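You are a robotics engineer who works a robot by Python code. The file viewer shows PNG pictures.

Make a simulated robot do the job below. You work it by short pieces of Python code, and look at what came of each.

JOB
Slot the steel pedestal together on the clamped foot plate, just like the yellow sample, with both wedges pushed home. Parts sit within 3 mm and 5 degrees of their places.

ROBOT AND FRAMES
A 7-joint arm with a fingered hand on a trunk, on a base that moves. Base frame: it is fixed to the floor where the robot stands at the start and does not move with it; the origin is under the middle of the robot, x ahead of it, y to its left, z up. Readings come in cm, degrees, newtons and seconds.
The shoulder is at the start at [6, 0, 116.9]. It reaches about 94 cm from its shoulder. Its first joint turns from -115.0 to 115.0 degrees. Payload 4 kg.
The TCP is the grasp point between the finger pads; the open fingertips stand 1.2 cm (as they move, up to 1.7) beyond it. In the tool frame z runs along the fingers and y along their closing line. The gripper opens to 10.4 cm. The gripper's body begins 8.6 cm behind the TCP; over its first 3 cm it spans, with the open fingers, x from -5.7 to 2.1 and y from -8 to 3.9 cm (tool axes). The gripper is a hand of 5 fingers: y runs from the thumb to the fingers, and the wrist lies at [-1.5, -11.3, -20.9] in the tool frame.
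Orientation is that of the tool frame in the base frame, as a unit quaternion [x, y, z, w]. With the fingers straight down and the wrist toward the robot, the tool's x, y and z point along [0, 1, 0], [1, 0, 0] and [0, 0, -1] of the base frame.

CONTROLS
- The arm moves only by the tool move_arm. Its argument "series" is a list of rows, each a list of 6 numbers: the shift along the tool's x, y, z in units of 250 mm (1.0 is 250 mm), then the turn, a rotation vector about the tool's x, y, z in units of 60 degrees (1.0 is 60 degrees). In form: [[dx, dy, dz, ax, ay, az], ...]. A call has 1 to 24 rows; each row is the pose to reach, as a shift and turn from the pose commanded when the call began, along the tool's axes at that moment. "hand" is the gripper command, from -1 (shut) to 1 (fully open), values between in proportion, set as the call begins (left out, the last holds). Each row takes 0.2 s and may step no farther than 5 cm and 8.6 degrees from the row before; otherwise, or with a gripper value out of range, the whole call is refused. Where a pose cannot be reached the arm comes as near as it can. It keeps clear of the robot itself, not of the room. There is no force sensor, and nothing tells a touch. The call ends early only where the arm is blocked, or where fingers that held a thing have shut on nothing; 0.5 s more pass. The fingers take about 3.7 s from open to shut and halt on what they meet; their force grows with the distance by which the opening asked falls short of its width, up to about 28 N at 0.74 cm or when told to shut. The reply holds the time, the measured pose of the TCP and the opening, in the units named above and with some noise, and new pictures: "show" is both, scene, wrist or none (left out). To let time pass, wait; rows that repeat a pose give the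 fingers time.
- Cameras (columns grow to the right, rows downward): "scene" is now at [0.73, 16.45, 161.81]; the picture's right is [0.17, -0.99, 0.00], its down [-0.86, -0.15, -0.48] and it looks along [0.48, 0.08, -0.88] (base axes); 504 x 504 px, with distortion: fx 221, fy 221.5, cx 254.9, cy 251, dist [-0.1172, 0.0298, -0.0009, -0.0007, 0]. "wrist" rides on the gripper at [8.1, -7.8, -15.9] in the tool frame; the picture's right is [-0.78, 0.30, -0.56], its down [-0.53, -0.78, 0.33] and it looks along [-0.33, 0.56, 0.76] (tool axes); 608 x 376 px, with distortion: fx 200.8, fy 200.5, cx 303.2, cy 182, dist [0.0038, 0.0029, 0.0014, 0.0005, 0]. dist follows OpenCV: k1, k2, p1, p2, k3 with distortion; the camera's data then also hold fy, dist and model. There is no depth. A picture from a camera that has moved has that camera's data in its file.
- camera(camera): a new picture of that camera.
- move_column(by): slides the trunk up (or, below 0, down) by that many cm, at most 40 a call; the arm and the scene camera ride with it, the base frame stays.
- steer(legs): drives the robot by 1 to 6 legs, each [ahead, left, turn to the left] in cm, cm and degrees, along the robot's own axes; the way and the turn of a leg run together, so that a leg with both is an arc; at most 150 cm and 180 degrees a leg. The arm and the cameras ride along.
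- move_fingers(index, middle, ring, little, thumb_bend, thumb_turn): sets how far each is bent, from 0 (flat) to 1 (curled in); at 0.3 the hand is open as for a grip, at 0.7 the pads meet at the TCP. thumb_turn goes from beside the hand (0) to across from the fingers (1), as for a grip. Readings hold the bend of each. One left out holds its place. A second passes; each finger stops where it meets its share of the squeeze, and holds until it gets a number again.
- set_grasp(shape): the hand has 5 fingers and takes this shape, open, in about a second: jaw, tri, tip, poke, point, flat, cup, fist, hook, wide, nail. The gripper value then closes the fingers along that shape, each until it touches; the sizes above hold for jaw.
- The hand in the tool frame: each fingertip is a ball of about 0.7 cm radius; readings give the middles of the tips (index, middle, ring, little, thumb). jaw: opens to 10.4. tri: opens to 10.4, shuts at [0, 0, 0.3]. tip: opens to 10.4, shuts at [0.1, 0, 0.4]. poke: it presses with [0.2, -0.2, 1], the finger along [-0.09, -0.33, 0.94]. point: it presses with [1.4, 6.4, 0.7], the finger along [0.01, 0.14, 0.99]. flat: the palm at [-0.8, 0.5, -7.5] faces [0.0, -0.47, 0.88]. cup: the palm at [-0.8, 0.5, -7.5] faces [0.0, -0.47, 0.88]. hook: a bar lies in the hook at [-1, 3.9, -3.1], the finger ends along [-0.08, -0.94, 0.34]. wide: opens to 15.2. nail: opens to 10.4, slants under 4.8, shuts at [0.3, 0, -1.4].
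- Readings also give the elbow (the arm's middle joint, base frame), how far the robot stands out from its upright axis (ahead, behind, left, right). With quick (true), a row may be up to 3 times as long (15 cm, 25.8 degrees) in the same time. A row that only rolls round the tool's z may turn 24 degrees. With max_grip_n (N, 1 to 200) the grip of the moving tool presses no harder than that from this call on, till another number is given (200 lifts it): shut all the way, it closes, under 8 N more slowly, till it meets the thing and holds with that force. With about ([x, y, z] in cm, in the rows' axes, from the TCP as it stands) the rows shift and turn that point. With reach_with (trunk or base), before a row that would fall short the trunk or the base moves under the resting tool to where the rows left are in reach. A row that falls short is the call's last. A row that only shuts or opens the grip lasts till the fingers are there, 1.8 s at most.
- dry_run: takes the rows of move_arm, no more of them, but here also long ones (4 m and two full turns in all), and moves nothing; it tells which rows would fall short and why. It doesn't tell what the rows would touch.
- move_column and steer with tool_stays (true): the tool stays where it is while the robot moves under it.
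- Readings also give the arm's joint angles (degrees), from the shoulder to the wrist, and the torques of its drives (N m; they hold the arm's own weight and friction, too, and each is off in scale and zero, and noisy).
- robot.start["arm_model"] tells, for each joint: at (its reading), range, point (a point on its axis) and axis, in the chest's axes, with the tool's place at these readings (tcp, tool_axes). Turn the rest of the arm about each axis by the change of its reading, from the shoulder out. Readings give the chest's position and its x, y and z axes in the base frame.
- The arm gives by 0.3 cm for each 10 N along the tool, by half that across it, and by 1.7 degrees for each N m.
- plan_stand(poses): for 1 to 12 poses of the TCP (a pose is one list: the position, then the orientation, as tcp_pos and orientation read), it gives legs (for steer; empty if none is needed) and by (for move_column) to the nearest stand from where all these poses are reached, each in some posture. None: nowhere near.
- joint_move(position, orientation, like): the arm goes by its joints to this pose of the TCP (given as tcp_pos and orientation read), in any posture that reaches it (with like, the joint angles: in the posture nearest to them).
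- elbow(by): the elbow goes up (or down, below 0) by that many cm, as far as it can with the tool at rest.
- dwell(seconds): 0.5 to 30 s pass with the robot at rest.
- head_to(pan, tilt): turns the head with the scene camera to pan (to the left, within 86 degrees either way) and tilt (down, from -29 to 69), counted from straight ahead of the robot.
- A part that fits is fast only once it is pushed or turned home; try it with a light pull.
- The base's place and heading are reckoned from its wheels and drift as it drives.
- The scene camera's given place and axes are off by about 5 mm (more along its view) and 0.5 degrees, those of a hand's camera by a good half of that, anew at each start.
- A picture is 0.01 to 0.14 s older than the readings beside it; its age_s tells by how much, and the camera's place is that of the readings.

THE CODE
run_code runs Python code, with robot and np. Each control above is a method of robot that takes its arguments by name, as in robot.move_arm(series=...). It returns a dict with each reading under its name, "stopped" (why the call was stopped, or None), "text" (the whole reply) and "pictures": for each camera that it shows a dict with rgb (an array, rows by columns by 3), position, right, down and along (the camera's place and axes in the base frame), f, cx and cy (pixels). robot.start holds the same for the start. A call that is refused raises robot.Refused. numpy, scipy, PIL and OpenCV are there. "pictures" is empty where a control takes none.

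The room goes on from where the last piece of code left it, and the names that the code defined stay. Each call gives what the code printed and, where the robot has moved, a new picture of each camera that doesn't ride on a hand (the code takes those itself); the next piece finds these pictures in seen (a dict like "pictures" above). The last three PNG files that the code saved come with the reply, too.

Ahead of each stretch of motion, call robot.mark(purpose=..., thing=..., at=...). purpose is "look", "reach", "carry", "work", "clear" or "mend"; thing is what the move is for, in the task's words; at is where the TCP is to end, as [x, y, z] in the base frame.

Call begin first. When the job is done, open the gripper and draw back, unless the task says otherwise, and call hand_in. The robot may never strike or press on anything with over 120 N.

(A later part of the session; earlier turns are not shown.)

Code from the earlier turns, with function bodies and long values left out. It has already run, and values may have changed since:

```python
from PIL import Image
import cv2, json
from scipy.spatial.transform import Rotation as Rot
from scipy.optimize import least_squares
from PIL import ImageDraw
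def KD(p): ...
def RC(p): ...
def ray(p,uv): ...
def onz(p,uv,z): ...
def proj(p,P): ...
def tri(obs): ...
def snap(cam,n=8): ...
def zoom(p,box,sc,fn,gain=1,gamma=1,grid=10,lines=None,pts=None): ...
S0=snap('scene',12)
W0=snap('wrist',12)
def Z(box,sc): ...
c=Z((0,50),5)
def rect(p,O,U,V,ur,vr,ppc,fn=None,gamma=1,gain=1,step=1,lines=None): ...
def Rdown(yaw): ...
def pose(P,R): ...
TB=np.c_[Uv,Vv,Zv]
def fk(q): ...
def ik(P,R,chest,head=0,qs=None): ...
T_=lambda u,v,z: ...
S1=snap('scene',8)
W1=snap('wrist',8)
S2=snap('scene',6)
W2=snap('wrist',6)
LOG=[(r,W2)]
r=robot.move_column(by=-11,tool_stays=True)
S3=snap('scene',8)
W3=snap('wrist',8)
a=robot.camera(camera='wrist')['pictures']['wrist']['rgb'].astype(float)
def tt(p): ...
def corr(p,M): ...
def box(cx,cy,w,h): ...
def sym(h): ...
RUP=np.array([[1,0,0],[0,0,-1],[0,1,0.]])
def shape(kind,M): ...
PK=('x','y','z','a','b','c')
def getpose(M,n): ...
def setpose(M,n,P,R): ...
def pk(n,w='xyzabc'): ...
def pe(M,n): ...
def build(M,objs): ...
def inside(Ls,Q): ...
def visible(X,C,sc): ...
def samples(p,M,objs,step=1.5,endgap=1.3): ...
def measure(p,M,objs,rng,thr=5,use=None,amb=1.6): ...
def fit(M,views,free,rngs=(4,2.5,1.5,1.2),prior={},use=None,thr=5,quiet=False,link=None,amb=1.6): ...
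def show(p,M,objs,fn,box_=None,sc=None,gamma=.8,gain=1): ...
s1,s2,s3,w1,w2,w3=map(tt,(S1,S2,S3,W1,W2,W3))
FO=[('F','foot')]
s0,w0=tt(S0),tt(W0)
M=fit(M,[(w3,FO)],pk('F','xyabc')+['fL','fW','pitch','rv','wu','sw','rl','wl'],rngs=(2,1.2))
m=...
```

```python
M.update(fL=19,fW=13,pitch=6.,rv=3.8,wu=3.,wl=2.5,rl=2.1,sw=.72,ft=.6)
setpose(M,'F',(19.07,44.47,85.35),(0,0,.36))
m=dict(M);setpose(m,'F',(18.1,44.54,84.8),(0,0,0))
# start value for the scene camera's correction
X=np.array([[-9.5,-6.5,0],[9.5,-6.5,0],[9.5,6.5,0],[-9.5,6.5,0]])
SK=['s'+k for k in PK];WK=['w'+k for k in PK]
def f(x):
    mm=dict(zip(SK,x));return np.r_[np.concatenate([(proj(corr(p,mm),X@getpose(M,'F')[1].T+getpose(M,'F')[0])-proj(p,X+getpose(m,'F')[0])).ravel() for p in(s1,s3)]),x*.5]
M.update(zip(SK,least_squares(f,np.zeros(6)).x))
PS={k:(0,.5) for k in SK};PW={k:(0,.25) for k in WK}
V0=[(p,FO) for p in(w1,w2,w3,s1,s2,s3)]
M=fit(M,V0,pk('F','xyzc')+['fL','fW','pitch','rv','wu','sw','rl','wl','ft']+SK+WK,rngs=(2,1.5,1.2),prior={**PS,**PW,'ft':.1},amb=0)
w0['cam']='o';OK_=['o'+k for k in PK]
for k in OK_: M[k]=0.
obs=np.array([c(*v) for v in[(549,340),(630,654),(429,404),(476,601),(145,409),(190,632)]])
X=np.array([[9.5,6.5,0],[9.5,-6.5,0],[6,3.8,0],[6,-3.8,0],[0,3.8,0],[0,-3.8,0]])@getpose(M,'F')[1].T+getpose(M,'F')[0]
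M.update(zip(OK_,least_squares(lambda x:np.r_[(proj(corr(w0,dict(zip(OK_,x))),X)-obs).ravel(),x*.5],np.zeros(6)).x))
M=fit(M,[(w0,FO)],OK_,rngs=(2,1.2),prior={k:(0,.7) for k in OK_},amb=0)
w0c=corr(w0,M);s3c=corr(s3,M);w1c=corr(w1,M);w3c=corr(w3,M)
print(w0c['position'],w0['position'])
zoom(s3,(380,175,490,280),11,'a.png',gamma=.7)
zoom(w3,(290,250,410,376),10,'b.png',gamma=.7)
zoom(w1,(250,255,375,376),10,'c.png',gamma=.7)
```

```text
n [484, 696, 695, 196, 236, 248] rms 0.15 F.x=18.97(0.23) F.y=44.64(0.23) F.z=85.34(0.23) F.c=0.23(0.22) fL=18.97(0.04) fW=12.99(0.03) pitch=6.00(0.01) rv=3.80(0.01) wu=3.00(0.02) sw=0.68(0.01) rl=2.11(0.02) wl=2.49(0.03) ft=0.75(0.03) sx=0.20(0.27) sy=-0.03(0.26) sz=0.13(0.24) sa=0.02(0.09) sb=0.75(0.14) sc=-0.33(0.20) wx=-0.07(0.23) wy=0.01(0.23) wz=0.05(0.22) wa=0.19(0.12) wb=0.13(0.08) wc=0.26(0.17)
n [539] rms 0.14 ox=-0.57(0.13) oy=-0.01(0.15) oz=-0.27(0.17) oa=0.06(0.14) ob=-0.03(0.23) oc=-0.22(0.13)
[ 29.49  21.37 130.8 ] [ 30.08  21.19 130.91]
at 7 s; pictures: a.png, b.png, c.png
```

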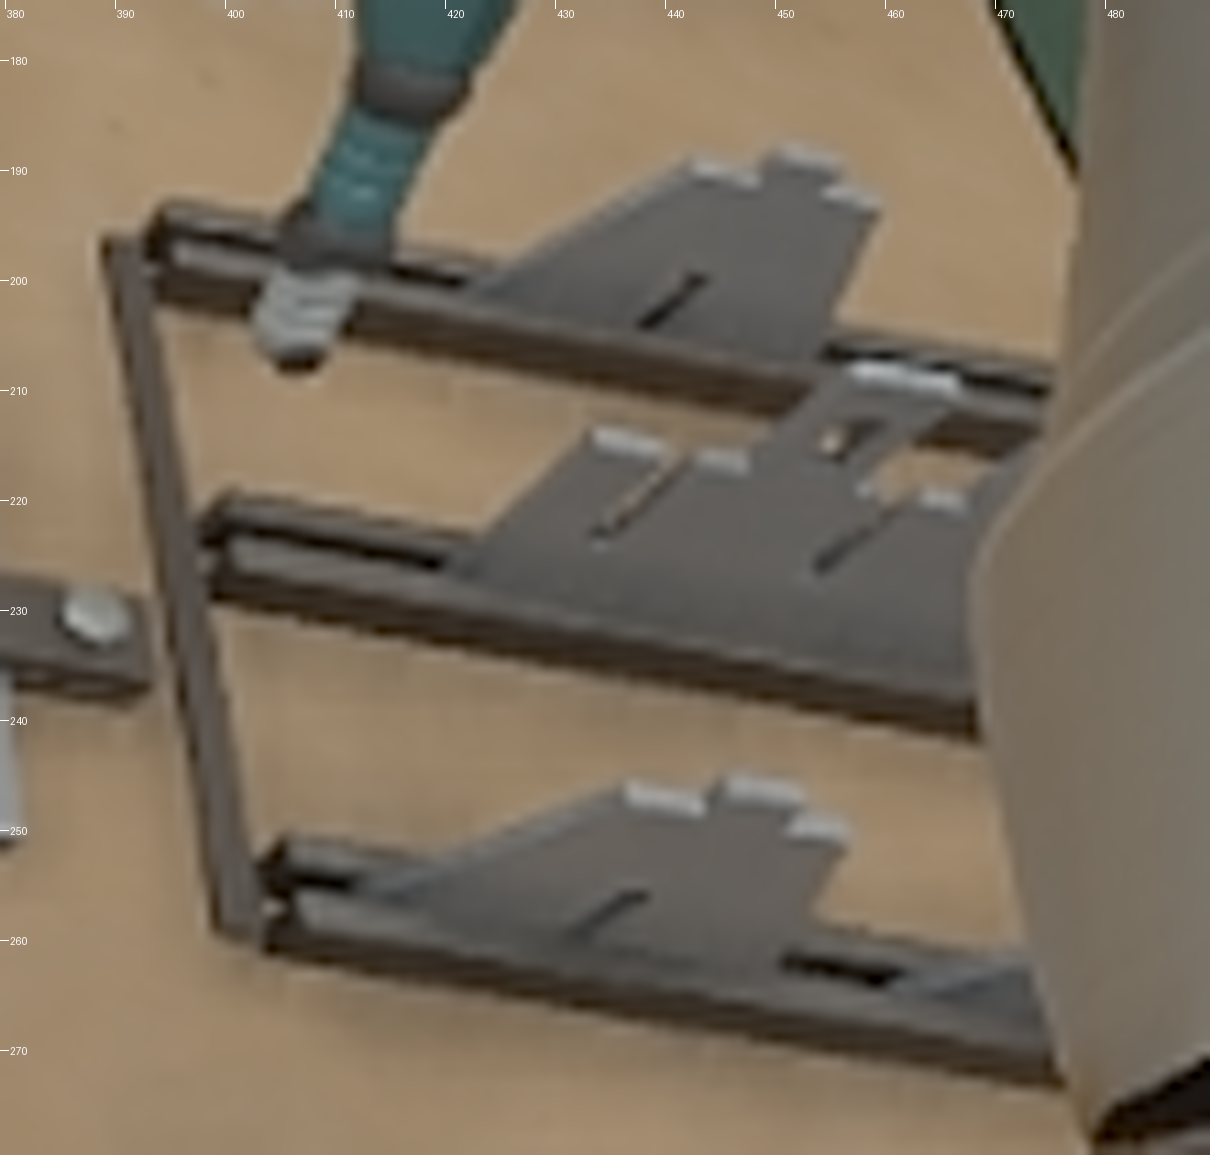

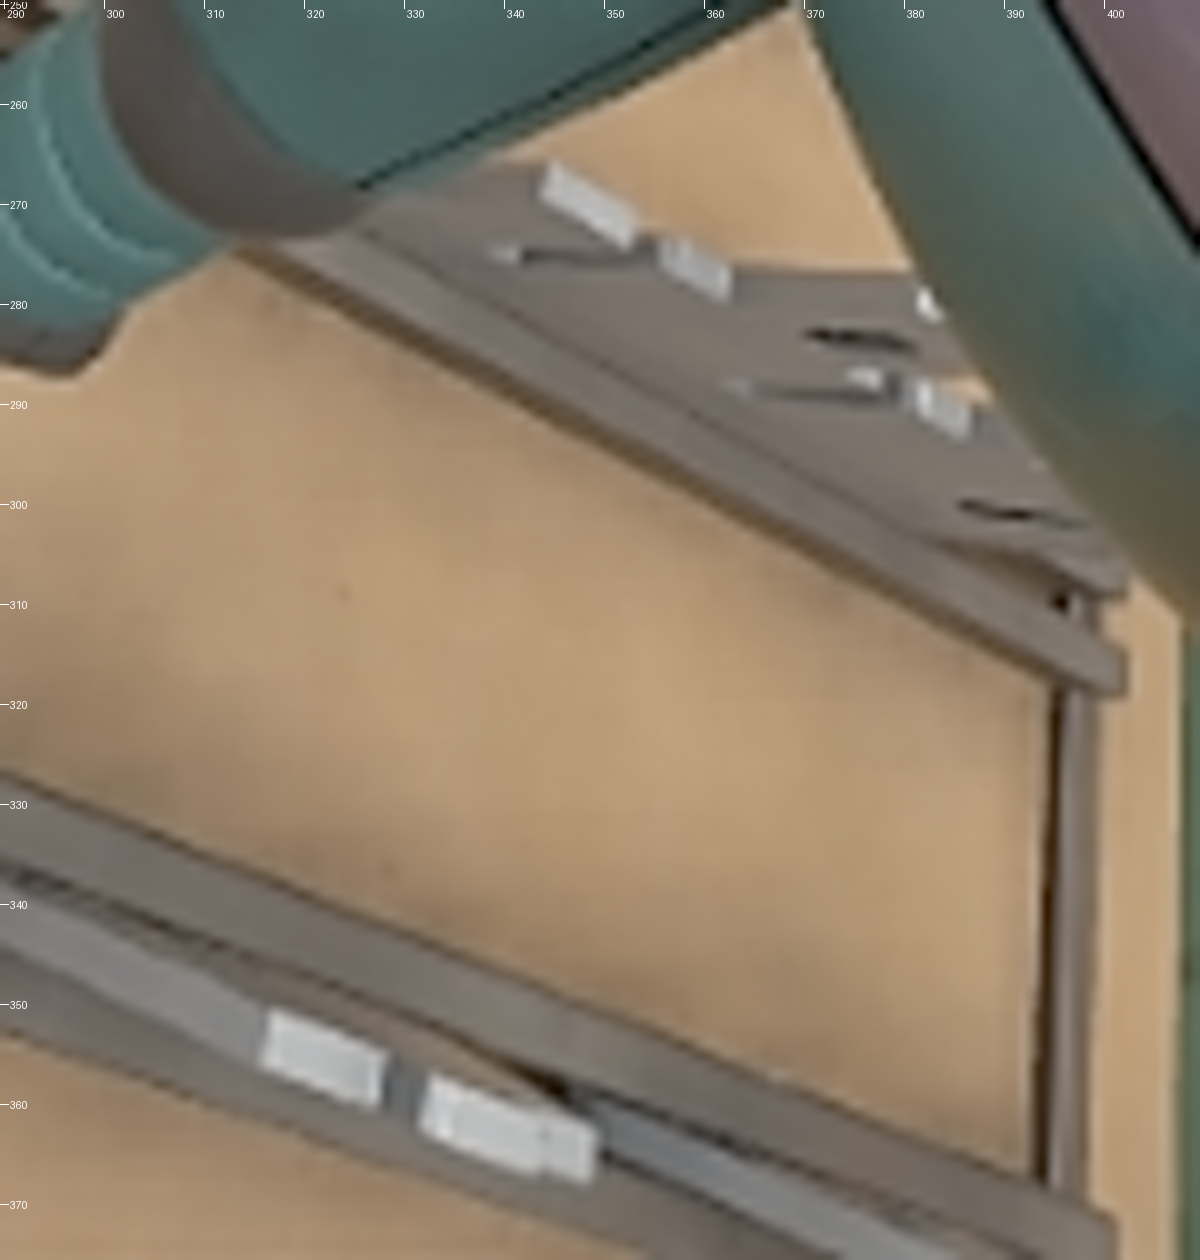

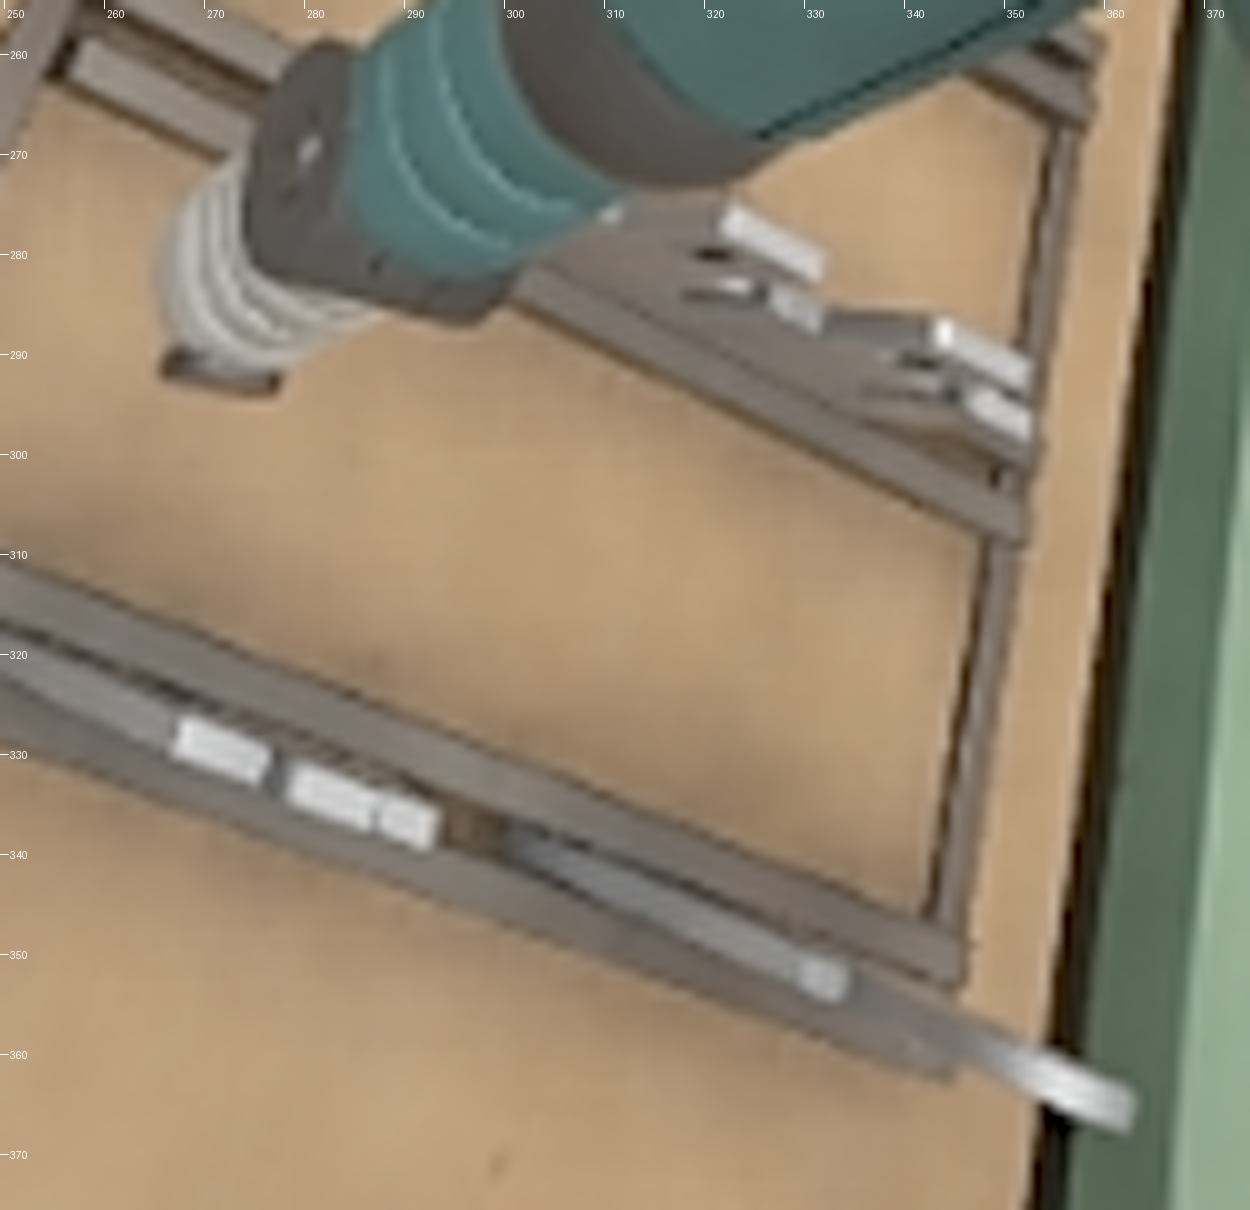

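```python
za=Z((380,175),11);zb=Z((290,250),10);zc=Z((250,255),10);z0=Z((170,55),9)
print('webL',tri([(w0c,z0(267,496)),(s3c,za(630,441)),(w3c,zb(590,207))]))
print('lugL',tri([(w0c,z0(500,400)),(s3c,za(905,376)),(w1c,zc(775,243))]))
print('lugR',tri([(w0c,z0(740,419)),(w1c,zc(985,352))]))
print('ribN',tri([(w0c,z0(417,911)),(s3c,za(763,791)),(w3c,zb(485,1125)),(w1c,zc(332,797))]))
print('ribN sh',tri([(w0c,z0(316,942)),(s3c,za(665,799)),(w3c,zb(325,1055)),(w1c,zc(222,751))]))
print('ribF',tri([(w0c,z0(459,114)),(s3c,za(810,155))]))
print('eye',tri([(w0c,z0(1058,775)),(w1c,zc(1080,1090))]))
print('eye sh',tri([(w0c,z0(895,872)),(w1c,zc(825,978))]))
rect(w0c,[0,48.1,0],[1,0,0],[0,0,1],(40,61),(85,98),55,'a.png',gamma=.8)
```

```text
webL (array([42.39, 48.66, 92.3 ]), [0.28, 0.24, 0.38])
lugL (array([46.71, 48.62, 96.2 ]), [0.21, 0.24, 0.19])
lugR (array([52.78, 48.67, 96.12]), [0.03, 0.03])
ribN (array([42.4 , 37.68, 93.2 ]), [0.35, 0.18, 0.4, 0.38])
ribN sh (array([40.56, 37.67, 92.27]), [0.16, 0.31, 0.72, 0.19])
ribF (array([49.72, 59.66, 93.34]), [0.3, 0.19])
eye (array([57.23, 37.75, 97.12]), [0.74, 0.93])
eye sh (array([54.87, 37.7 , 92.48]), [0.06, 0.07])
at 7 s; pictures: a.png
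```

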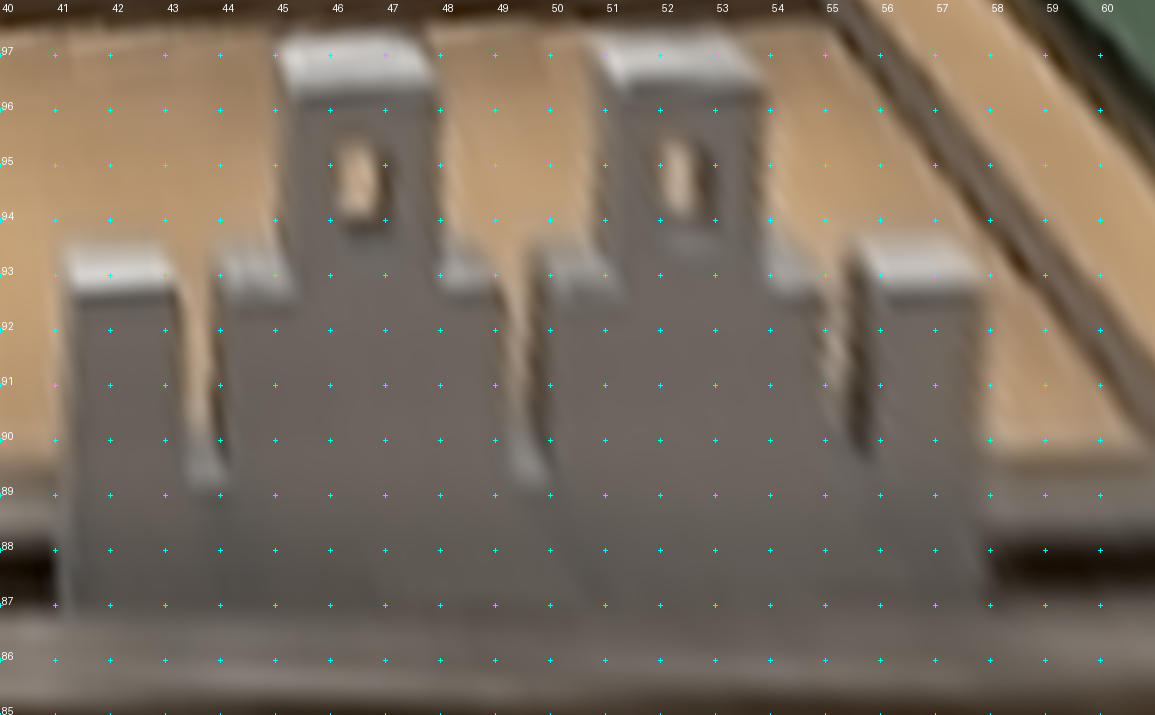

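```python
from scipy.spatial.transform import Slerp
def rd(r): return TB.T@np.array(r['tcp_pos']),TB.T@Rot.from_quat(r['orientation']).as_matrix()
LOG.append((robot.start,W0))
def mount():
    ts=[];Rs=[]
    for r,p in LOG:
        P,R=rd(r);q=p if 'cam' in p else tt(p);Rs.append(R.T@RC(q).T)
    Rm=Rot.from_matrix(Rs).mean().as_matrix()
    for r,p in LOG:
        P,R=rd(r);q=p if 'cam' in p else tt(p);ts.append((RC(q).T@Rm.T).T@(q['position']-P))
    return np.mean(ts,0),Rm,np.array(ts)
tm,Rm,ts=mount();print(ts,Rm.T);tm=np.array([8.1,-7.8,-15.9])
def tool(p): R=RC(p).T@Rm.T;return p['position']-R@tm,R
def RD(yaw): return Rdown(90+yaw)   # table frame; yaw 0: tool y along +v
def rv(R): return Rot.from_matrix(R).as_rotvec(degrees=True)
def RV(v): return Rot.from_rotvec(v,degrees=True).as_matrix()
CP,CR=tool(w3);print(CP,rv(CR@RD(0).T))
def mark(purpose,thing,P): robot.mark(purpose=purpose,thing=thing,at=[round(float(x),1) for x in TB@np.array(P)])
def rows_of(ps): return [[float(x) for x in np.r_[CR.T@(P-CP)/25,rv(CR.T@R)/60]] for P,R in ps]
def plan(wps,v=3.5,w=6.5,smooth=0,nmin=2):
    Ps=np.array([CP]+[np.array(p,float) for p,_ in wps]);Rs=Rot.from_matrix([CR]+[r for _,r in wps])
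    d=np.maximum(np.maximum(np.linalg.norm(np.diff(Ps,axis=0),axis=1)/v,np.degrees((Rs[:-1].inv()*Rs[1:]).magnitude())/w),1e-4);S=np.r_[0,np.cumsum(d)]
    n=max(nmin,int(np.ceil(S[-1]+2 if S[-1]>2 else S[-1]*1.5)));sp=np.minimum(np.minimum(np.arange(1,n+1),np.arange(n,0,-1))/3,1);s=np.minimum(np.cumsum(sp)/sp.sum()*S[-1],S[-1]);sl=Slerp(S,Rs);out=[]
    for x in s:
        h=min(smooth,x,S[-1]-x);xs=np.clip(x+np.linspace(-h,h,9),0,S[-1])
        out.append((np.array([np.interp(xs,S,Ps[:,k]).mean() for k in range(3)]),sl(xs).mean().as_matrix()))
    return out
def run(ps,**kw):
    global CP,CR,last,lw
    for i in range(0,len(ps),24):
        ch=ps[i:i+24];last=robot.move_arm(series=rows_of(ch),show='wrist',**kw);CP,CR=ch[-1];lw=tt(last['pictures']['wrist']);LOG.append((last,lw))
        if last['stopped']: print('STOPPED',last['text']);break
    P,R=tool(lw);print('t',last['time_s'],'cmd',CP,'err',P-CP,'rot err',rv(R@CR.T),'w',last['gripper_width'])
    return last
def go(wps,v=3.5,w=6.5,smooth=0,nmin=2,**kw): return run(plan(wps,v,w,smooth,nmin),**kw)
def hv(wd): return -1+2*wd/10.4
def look(n=6): return tt(snap('wrist',n)),tt(snap('scene',n))
mark('reach','web plate',(49.72,48.65,91.3))
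print(robot.set_grasp(shape='tri')['fingertips'])
go([((49.72,48.65,100.5),RD(0.2))],hand=hv(3.2))
print(last['text'])
w4,s4=look();zoom(w4,(0,0,608,376),2,'w.png',grid=50)
```

```text
[[  8.08  -8.02 -15.86]
 [  8.11  -7.82 -15.84]
 [  8.05  -7.83 -16.04]] [[-0.78  0.3  -0.56]
 [-0.53 -0.78  0.33]
 [-0.33  0.56  0.76]]
[ 27.18  47.26 101.  ] [-0.14 -0.14  1.04]
[[0.71, 5.78, 0.34], [-0.9, 5.89, 0.41], [-2.54, -0.82, -5.13], [-3.53, -0.87, -5.49], [-0.02, -5.91, 0.1]]
t 11.1 cmd [ 49.72  48.65 100.5 ] err [ 0.07 -0.03 -0.09] rot err [ 0.25  0.16 -0.06] w 3.35
time_s: 11.1
tcp_pos: [69.63, 0.98, 100.31]
orientation: [0.37, 0.929, 0.002, 0.0]
gripper_width: 3.35
shape: tri
bend: [0.58, 0.58, 0.95, 0.97, 0.57, 1.0]
fingertips: [[0.89, 2.28, 0.33], [-0.93, 2.31, 0.28], [-2.54, -0.74, -5.55], [-3.66, -0.85, -6.25], [0.05, -2.44, 0.33]]
joint angles: [37.4, 20.8, -22.5, 76.3, 42.0, 67.0, -67.1]
joint torques: [1.11, -15.5, -0.17, -7.82, 0.81, -0.21, 0.04]
elbow: [28.57, -1.44, 124.89]
joints allow a turn about the tool's z of: [160.0, -70.0]
trunk travel left (down, up): [-49.9, 49.1]
robot x, y, heading: [12.41, -7.83, 47.4]
stands out: [51.2, 27.6, 27.6, 42.6]
chest position: [12.54, -7.93, 91.83]
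chest axes: [[0.676, 0.7369, -0.001], [-0.7369, 0.676, 0.0004], [0.001, 0.0004, 1.0]]
head pan, tilt: [9.6, 61.1]
at 11 s; pictures: scene, w.png
```

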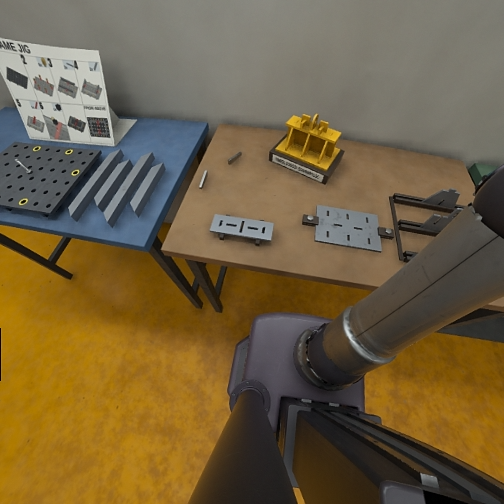

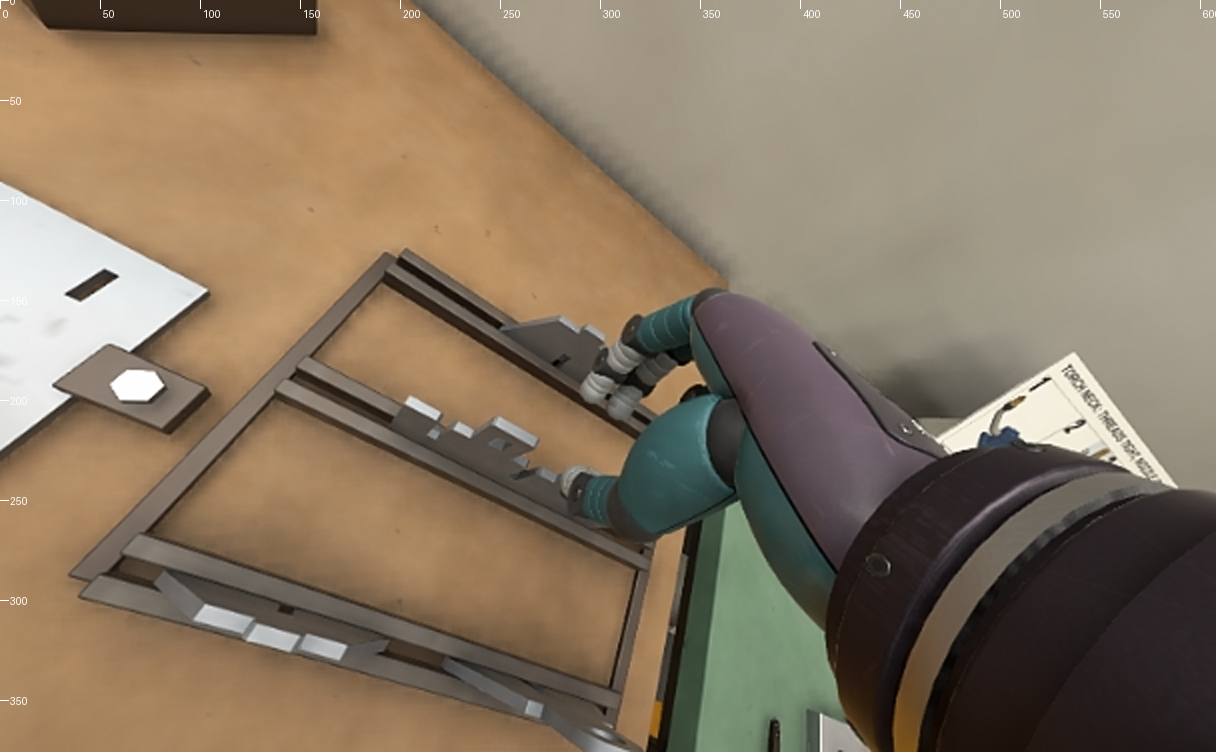

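```python
def pmask(p,*polys):
    m=np.zeros(p['rgb'].shape[:2],np.uint8)
    for q in polys: cv2.fillPoly(m,[np.array(q,np.int32)],1)
    p['mask']=m>0
BODY=[(348,140),(608,140),(608,376),(440,376),(405,320),(368,255)]
OPEN=[(348,140),(298,165),(305,185),(335,195),(305,225),(262,275),(262,297),(300,292),(320,273),(368,255)]
for p in(w0,w1,w2,w3): pmask(p,BODY,OPEN)
pmask(w4,BODY,[(348,140),(310,157),(287,190),(290,205),(315,220),(305,236),(282,230),(277,242),(288,262),(325,275),(368,255)])
pmask(s3,[(475,100),(504,100),(504,400),(470,280),(465,228),(474,210)],[(400,170),(430,170),(412,210),(400,210)])
M.update(H=7.,wL=16.8,lw=2.8,lh=3.85,ws=.72,wd=3.5,ww=.95,wb=.5,wtop=2.7,rT=2.75,tw=1.9,th=.95,rB=5.8,rd=3.5,rs=.72,er=1.7,eh=3.1,ei=.8,rt=2.,wt=2.4)
setpose(M,'W',(49.72,48.65,85.3),(0,0,.23));setpose(M,'A',(42.4,37.68,85.3),(0,0,.23));setpose(M,'B',(49.72,59.66,85.3),(0,0,.23));setpose(M,'E',(57.15,37.72,85.3),(0,0,.23))
M.update({'K.x':49.75,'K.y':48.68,'K.z':86.3,'K.c':.23,'gap':.9,'kp':11.})
RL=[('r%d'%i,'rail') for i in range(6)]
def lk(m):
    R=RV([0,0,m['K.c']])
    for i in range(6): setpose(m,'r%d'%i,np.array([m['K.x'],m['K.y'],m['K.z']])+R@[0,(i//2-1)*m['kp']+(i%2-.5)*(m['gap']+m['railw']),0],(0,0,m['K.c']))
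lk(M)
RK=[('W','web'),('A','rib'),('B','rib'),('E','eye')]+RL+FO
show(w4,M,RK,'a.png',(170,140,320,290));show(w4,M,RK,'b.png',(20,250,330,376));show(w0,M,RK,'c.png',(130,55,300,190))
```

```text
at 11 s; pictures: a.png, b.png, c.png
```

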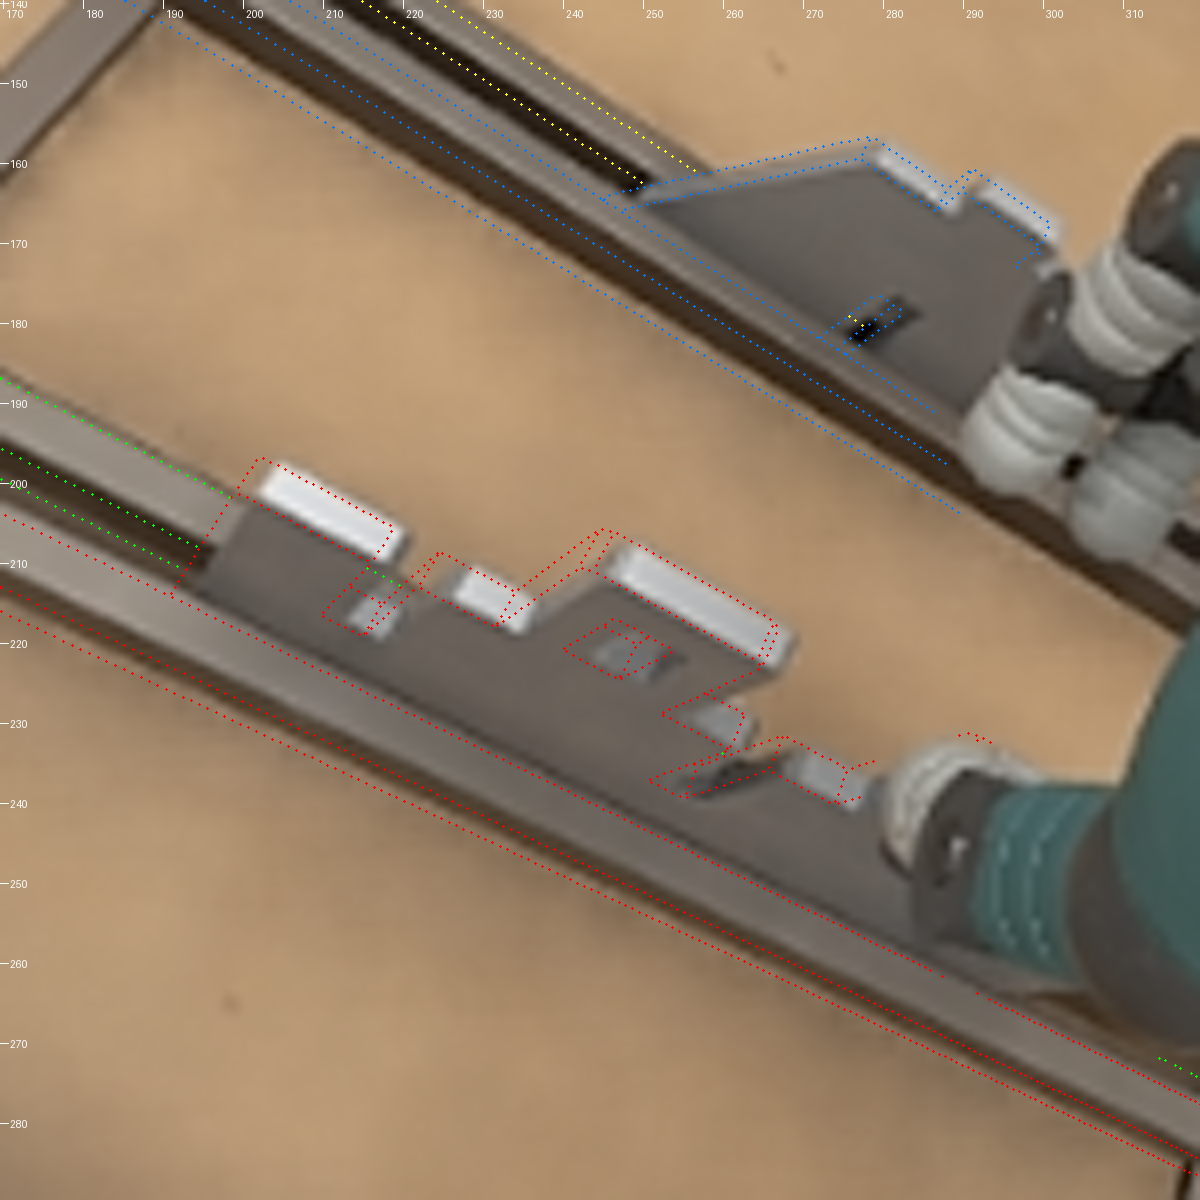

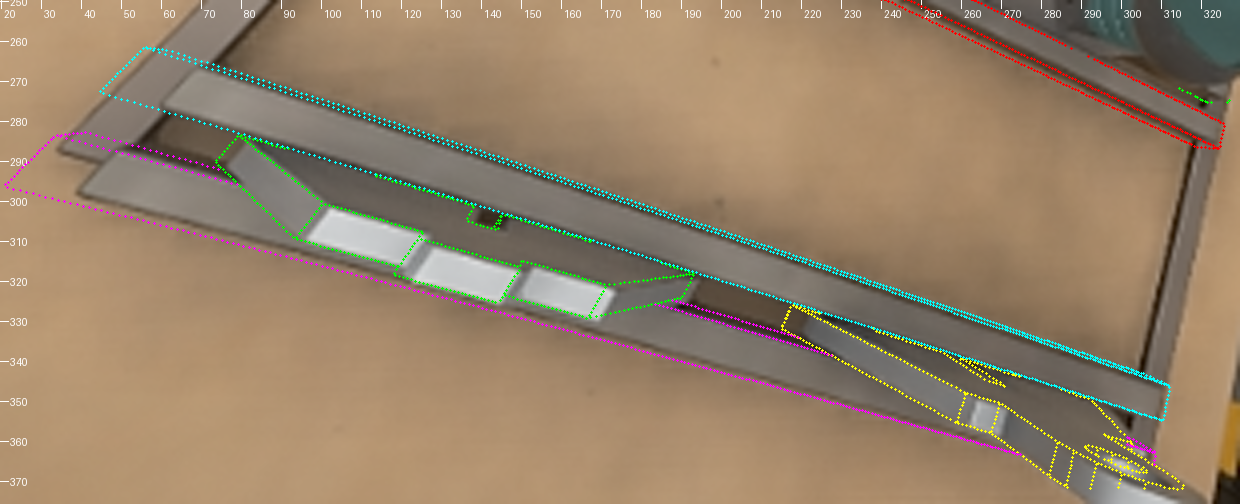

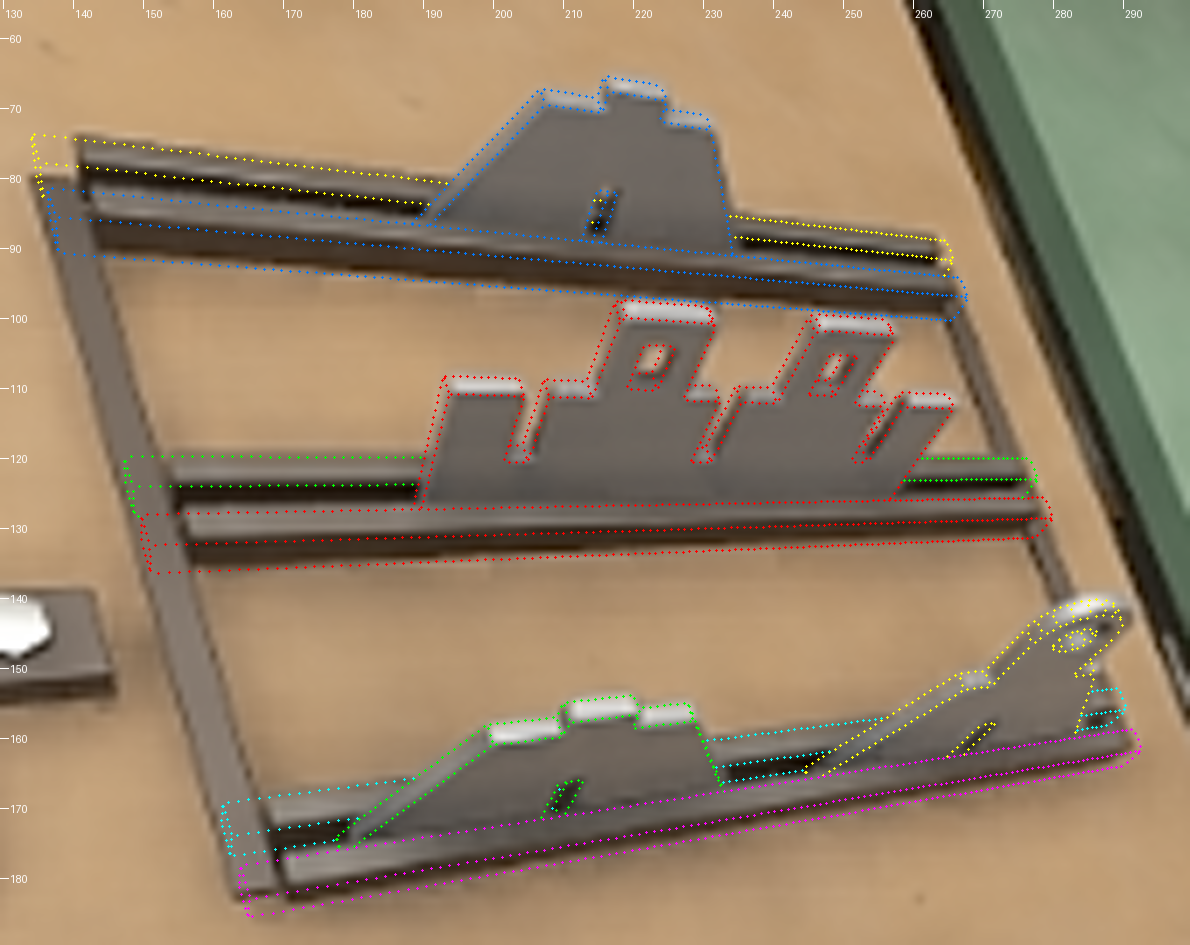

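```python
import time
_shape=shape
def shape(kind,M):
    if kind=='rail': return [box(0,0,M['railL'],M['railw'])],(-M['railh'],0),np.eye(3)
    return _shape(kind,M)
M.update({'railL':29.6,'K.x':49.95,'K.z':86.6,'railh':2.,'gap':.75})
for n in 'WABE': M[n+'.x']+=.2
def lk2(m):
    lk(m)
    for n in 'ABE': m[n+'.z']=m['W.z']
t0=time.time()
VV=[(p,RK) for p in(w0,w1,w3,w4,s3)]+[(s1,FO)]
fr=pk('F','xyzc')+pk('W','xyzac')+pk('A','xyac')+pk('B','xya')+pk('E','xya')+pk('K','xyzc')+['gap','kp','railw','railL','railh','wL','lw','lh','ws','t','rT','tw','th','rB','er','eh']+SK+WK+OK_
pri={**PS,**PW,**{n+'.a':(0,2) for n in 'WABE'},'W.c':(.3,.5),'A.c':(.3,.5)}
M=fit(M,VV,fr,rngs=(3,2,1.3),prior=pri,link=lk2,amb=1.0)
print(time.time()-t0)
show(w4,M,RK,'a.png',(170,140,320,290));show(w4,M,RK,'b.png',(0,80,330,376));show(w0,M,RK,'c.png',(130,55,300,190))
```

```text
n [1609, 847, 1129, 2079, 782, 59] rms 0.18 F.x=19.13(0.23) F.y=44.91(0.22) F.z=85.59(0.22) F.c=0.04(0.03) W.x=50.05(0.23) W.y=48.89(0.22) W.z=85.56(0.22) W.a=0.55(0.20) W.c=0.01(0.08) A.x=42.57(0.22) A.y=37.91(0.22) A.a=0.57(0.12) A.c=-0.02(0.08) B.x=50.07(0.23) B.y=59.91(0.23) B.a=0.36(0.63) E.x=57.49(0.23) E.y=37.92(0.22) E.a=0.65(0.09) K.x=50.14(0.23) K.y=48.88(0.22) K.z=86.84(0.22) K.c=0.01(0.02) gap=0.92(0.01) kp=11.02(0.01) railw=0.92(0.00) railL=29.92(0.04) railh=1.81(0.01) wL=16.95(0.05) lw=2.74(0.03) lh=3.82(0.04) ws=0.72(0.03) t=0.56(0.00) rT=2.78(0.01) tw=2.03(0.03) th=1.02(0.03) rB=6.05(0.04) er=1.86(0.03) eh=3.18(0.09) sx=0.30(0.24) sy=-0.28(0.23) sz=0.14(0.24) sa=0.16(0.08) sb=0.86(0.10) sc=-0.17(0.04) wx=0.13(0.22) wy=-0.19(0.22) wz=0.03(0.22) wa=0.09(0.02) wb=0.39(0.03) wc=0.34(0.02) ox=-0.62(0.23) oy=-0.04(0.22) oz=-0.41(0.23) oa=0.13(0.06) ob=0.17(0.09) oc=0.20(0.05)
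23.603437423706055
at 11 s; pictures: a.png, b.png, c.png
```

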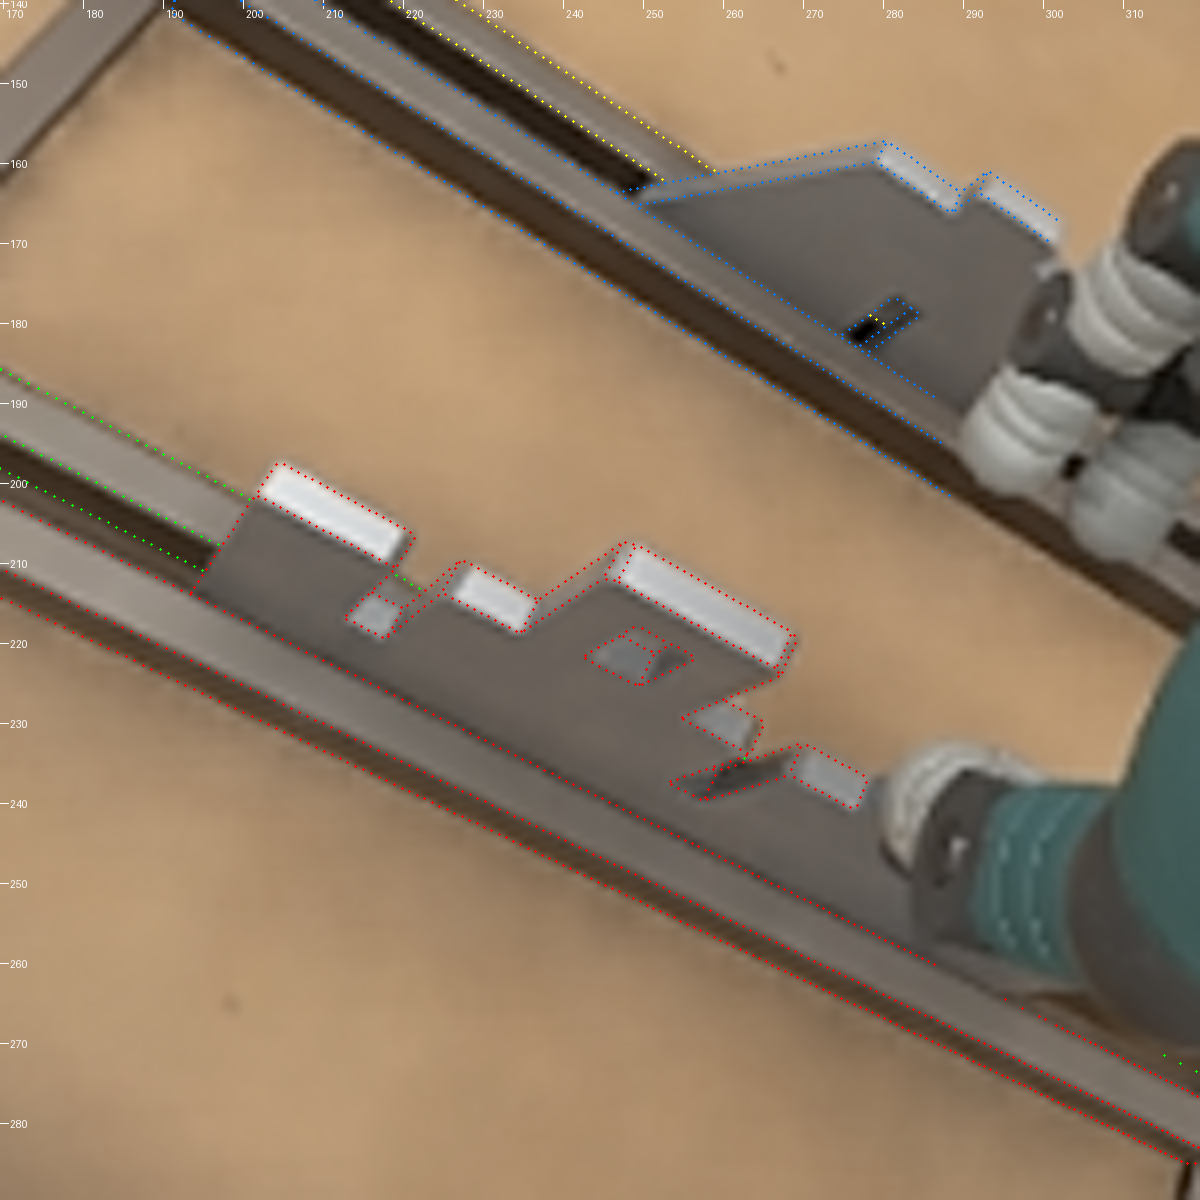

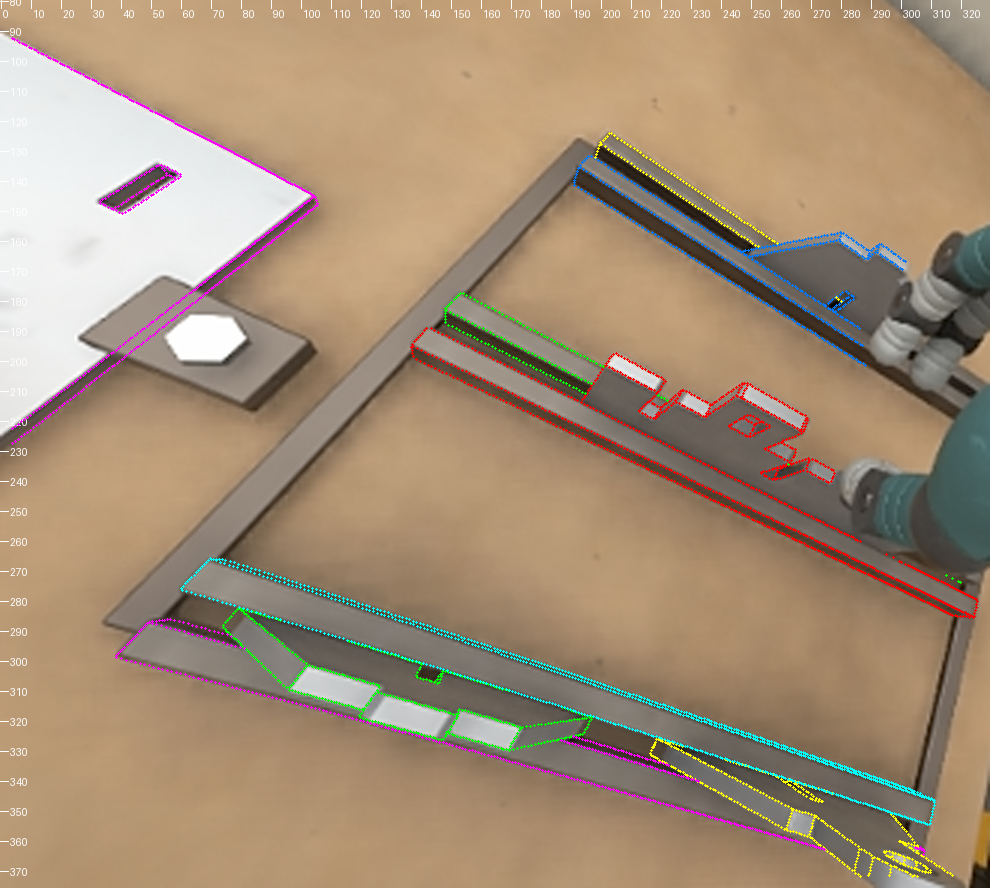

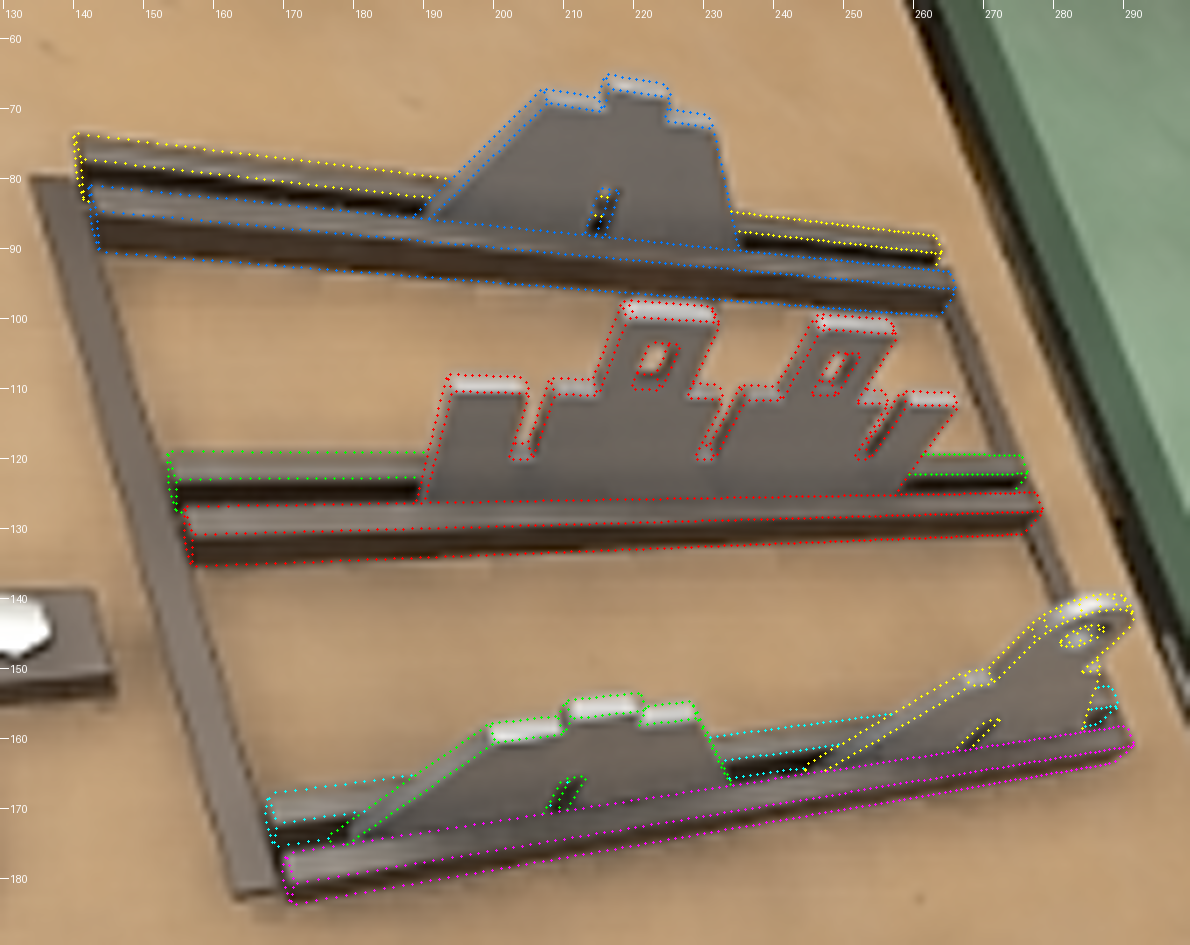

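```python
def showtips(p,r,M,fn,box_,sc=10):
    P,R=tool(p);q=corr(p,M);Ls=[]
    for t in r['fingertips']:
        X=P+R@np.array(t);d=X-q['position'];d/=np.linalg.norm(d);e1=np.cross(d,[1,0,0]);e1/=np.linalg.norm(e1);e2=np.cross(d,e1)
        Ls.append([X+.7*(np.cos(a)*e1+np.sin(a)*e2) for a in np.linspace(0,6.29,30)])
    zoom(q,box_,sc,fn,lines=Ls,gamma=.8)
pri.update({n+'.a':(0,.03) for n in 'WABE'})
M=fit(M,VV+[(w2,FO)],fr,rngs=(1.5,1.2),prior=pri,link=lk2,amb=1.0)
r4=last
showtips(w4,r4,M,'a.png',(265,165,345,265));showtips(w3,LOG[1][0],M,'b.png',(255,150,365,300),8)
```

```text
n [1651, 833, 1174, 2099, 774, 59, 563] rms 0.17 F.x=19.13(0.23) F.y=44.80(0.22) F.z=85.40(0.22) F.c=0.08(0.02) W.x=50.04(0.23) W.y=48.75(0.22) W.z=85.40(0.22) W.a=0.01(0.03) W.c=0.05(0.09) A.x=42.55(0.22) A.y=37.76(0.22) A.a=0.02(0.03) A.c=-0.13(0.08) B.x=50.02(0.23) B.y=59.76(0.22) B.a=0.00(0.03) E.x=57.49(0.23) E.y=37.77(0.22) E.a=0.02(0.03) K.x=50.12(0.23) K.y=48.79(0.22) K.z=86.68(0.22) K.c=0.04(0.02) gap=0.91(0.01) kp=11.01(0.01) railw=0.92(0.00) railL=29.92(0.04) railh=1.82(0.01) wL=16.96(0.05) lw=2.74(0.03) lh=3.74(0.03) ws=0.71(0.03) t=0.56(0.00) rT=2.78(0.01) tw=2.02(0.03) th=1.03(0.03) rB=5.98(0.03) er=1.86(0.04) eh=3.33(0.09) sx=0.31(0.24) sy=-0.11(0.23) sz=0.20(0.24) sa=0.13(0.08) sb=0.82(0.10) sc=-0.22(0.04) wx=0.02(0.22) wy=-0.09(0.22) wz=0.12(0.22) wa=0.06(0.02) wb=0.34(0.03) wc=0.31(0.02) ox=-0.69(0.23) oy=0.09(0.22) oz=-0.29(0.23) oa=0.14(0.06) ob=0.18(0.09) oc=0.15(0.05)
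at 11 s; pictures: a.png, b.png
```

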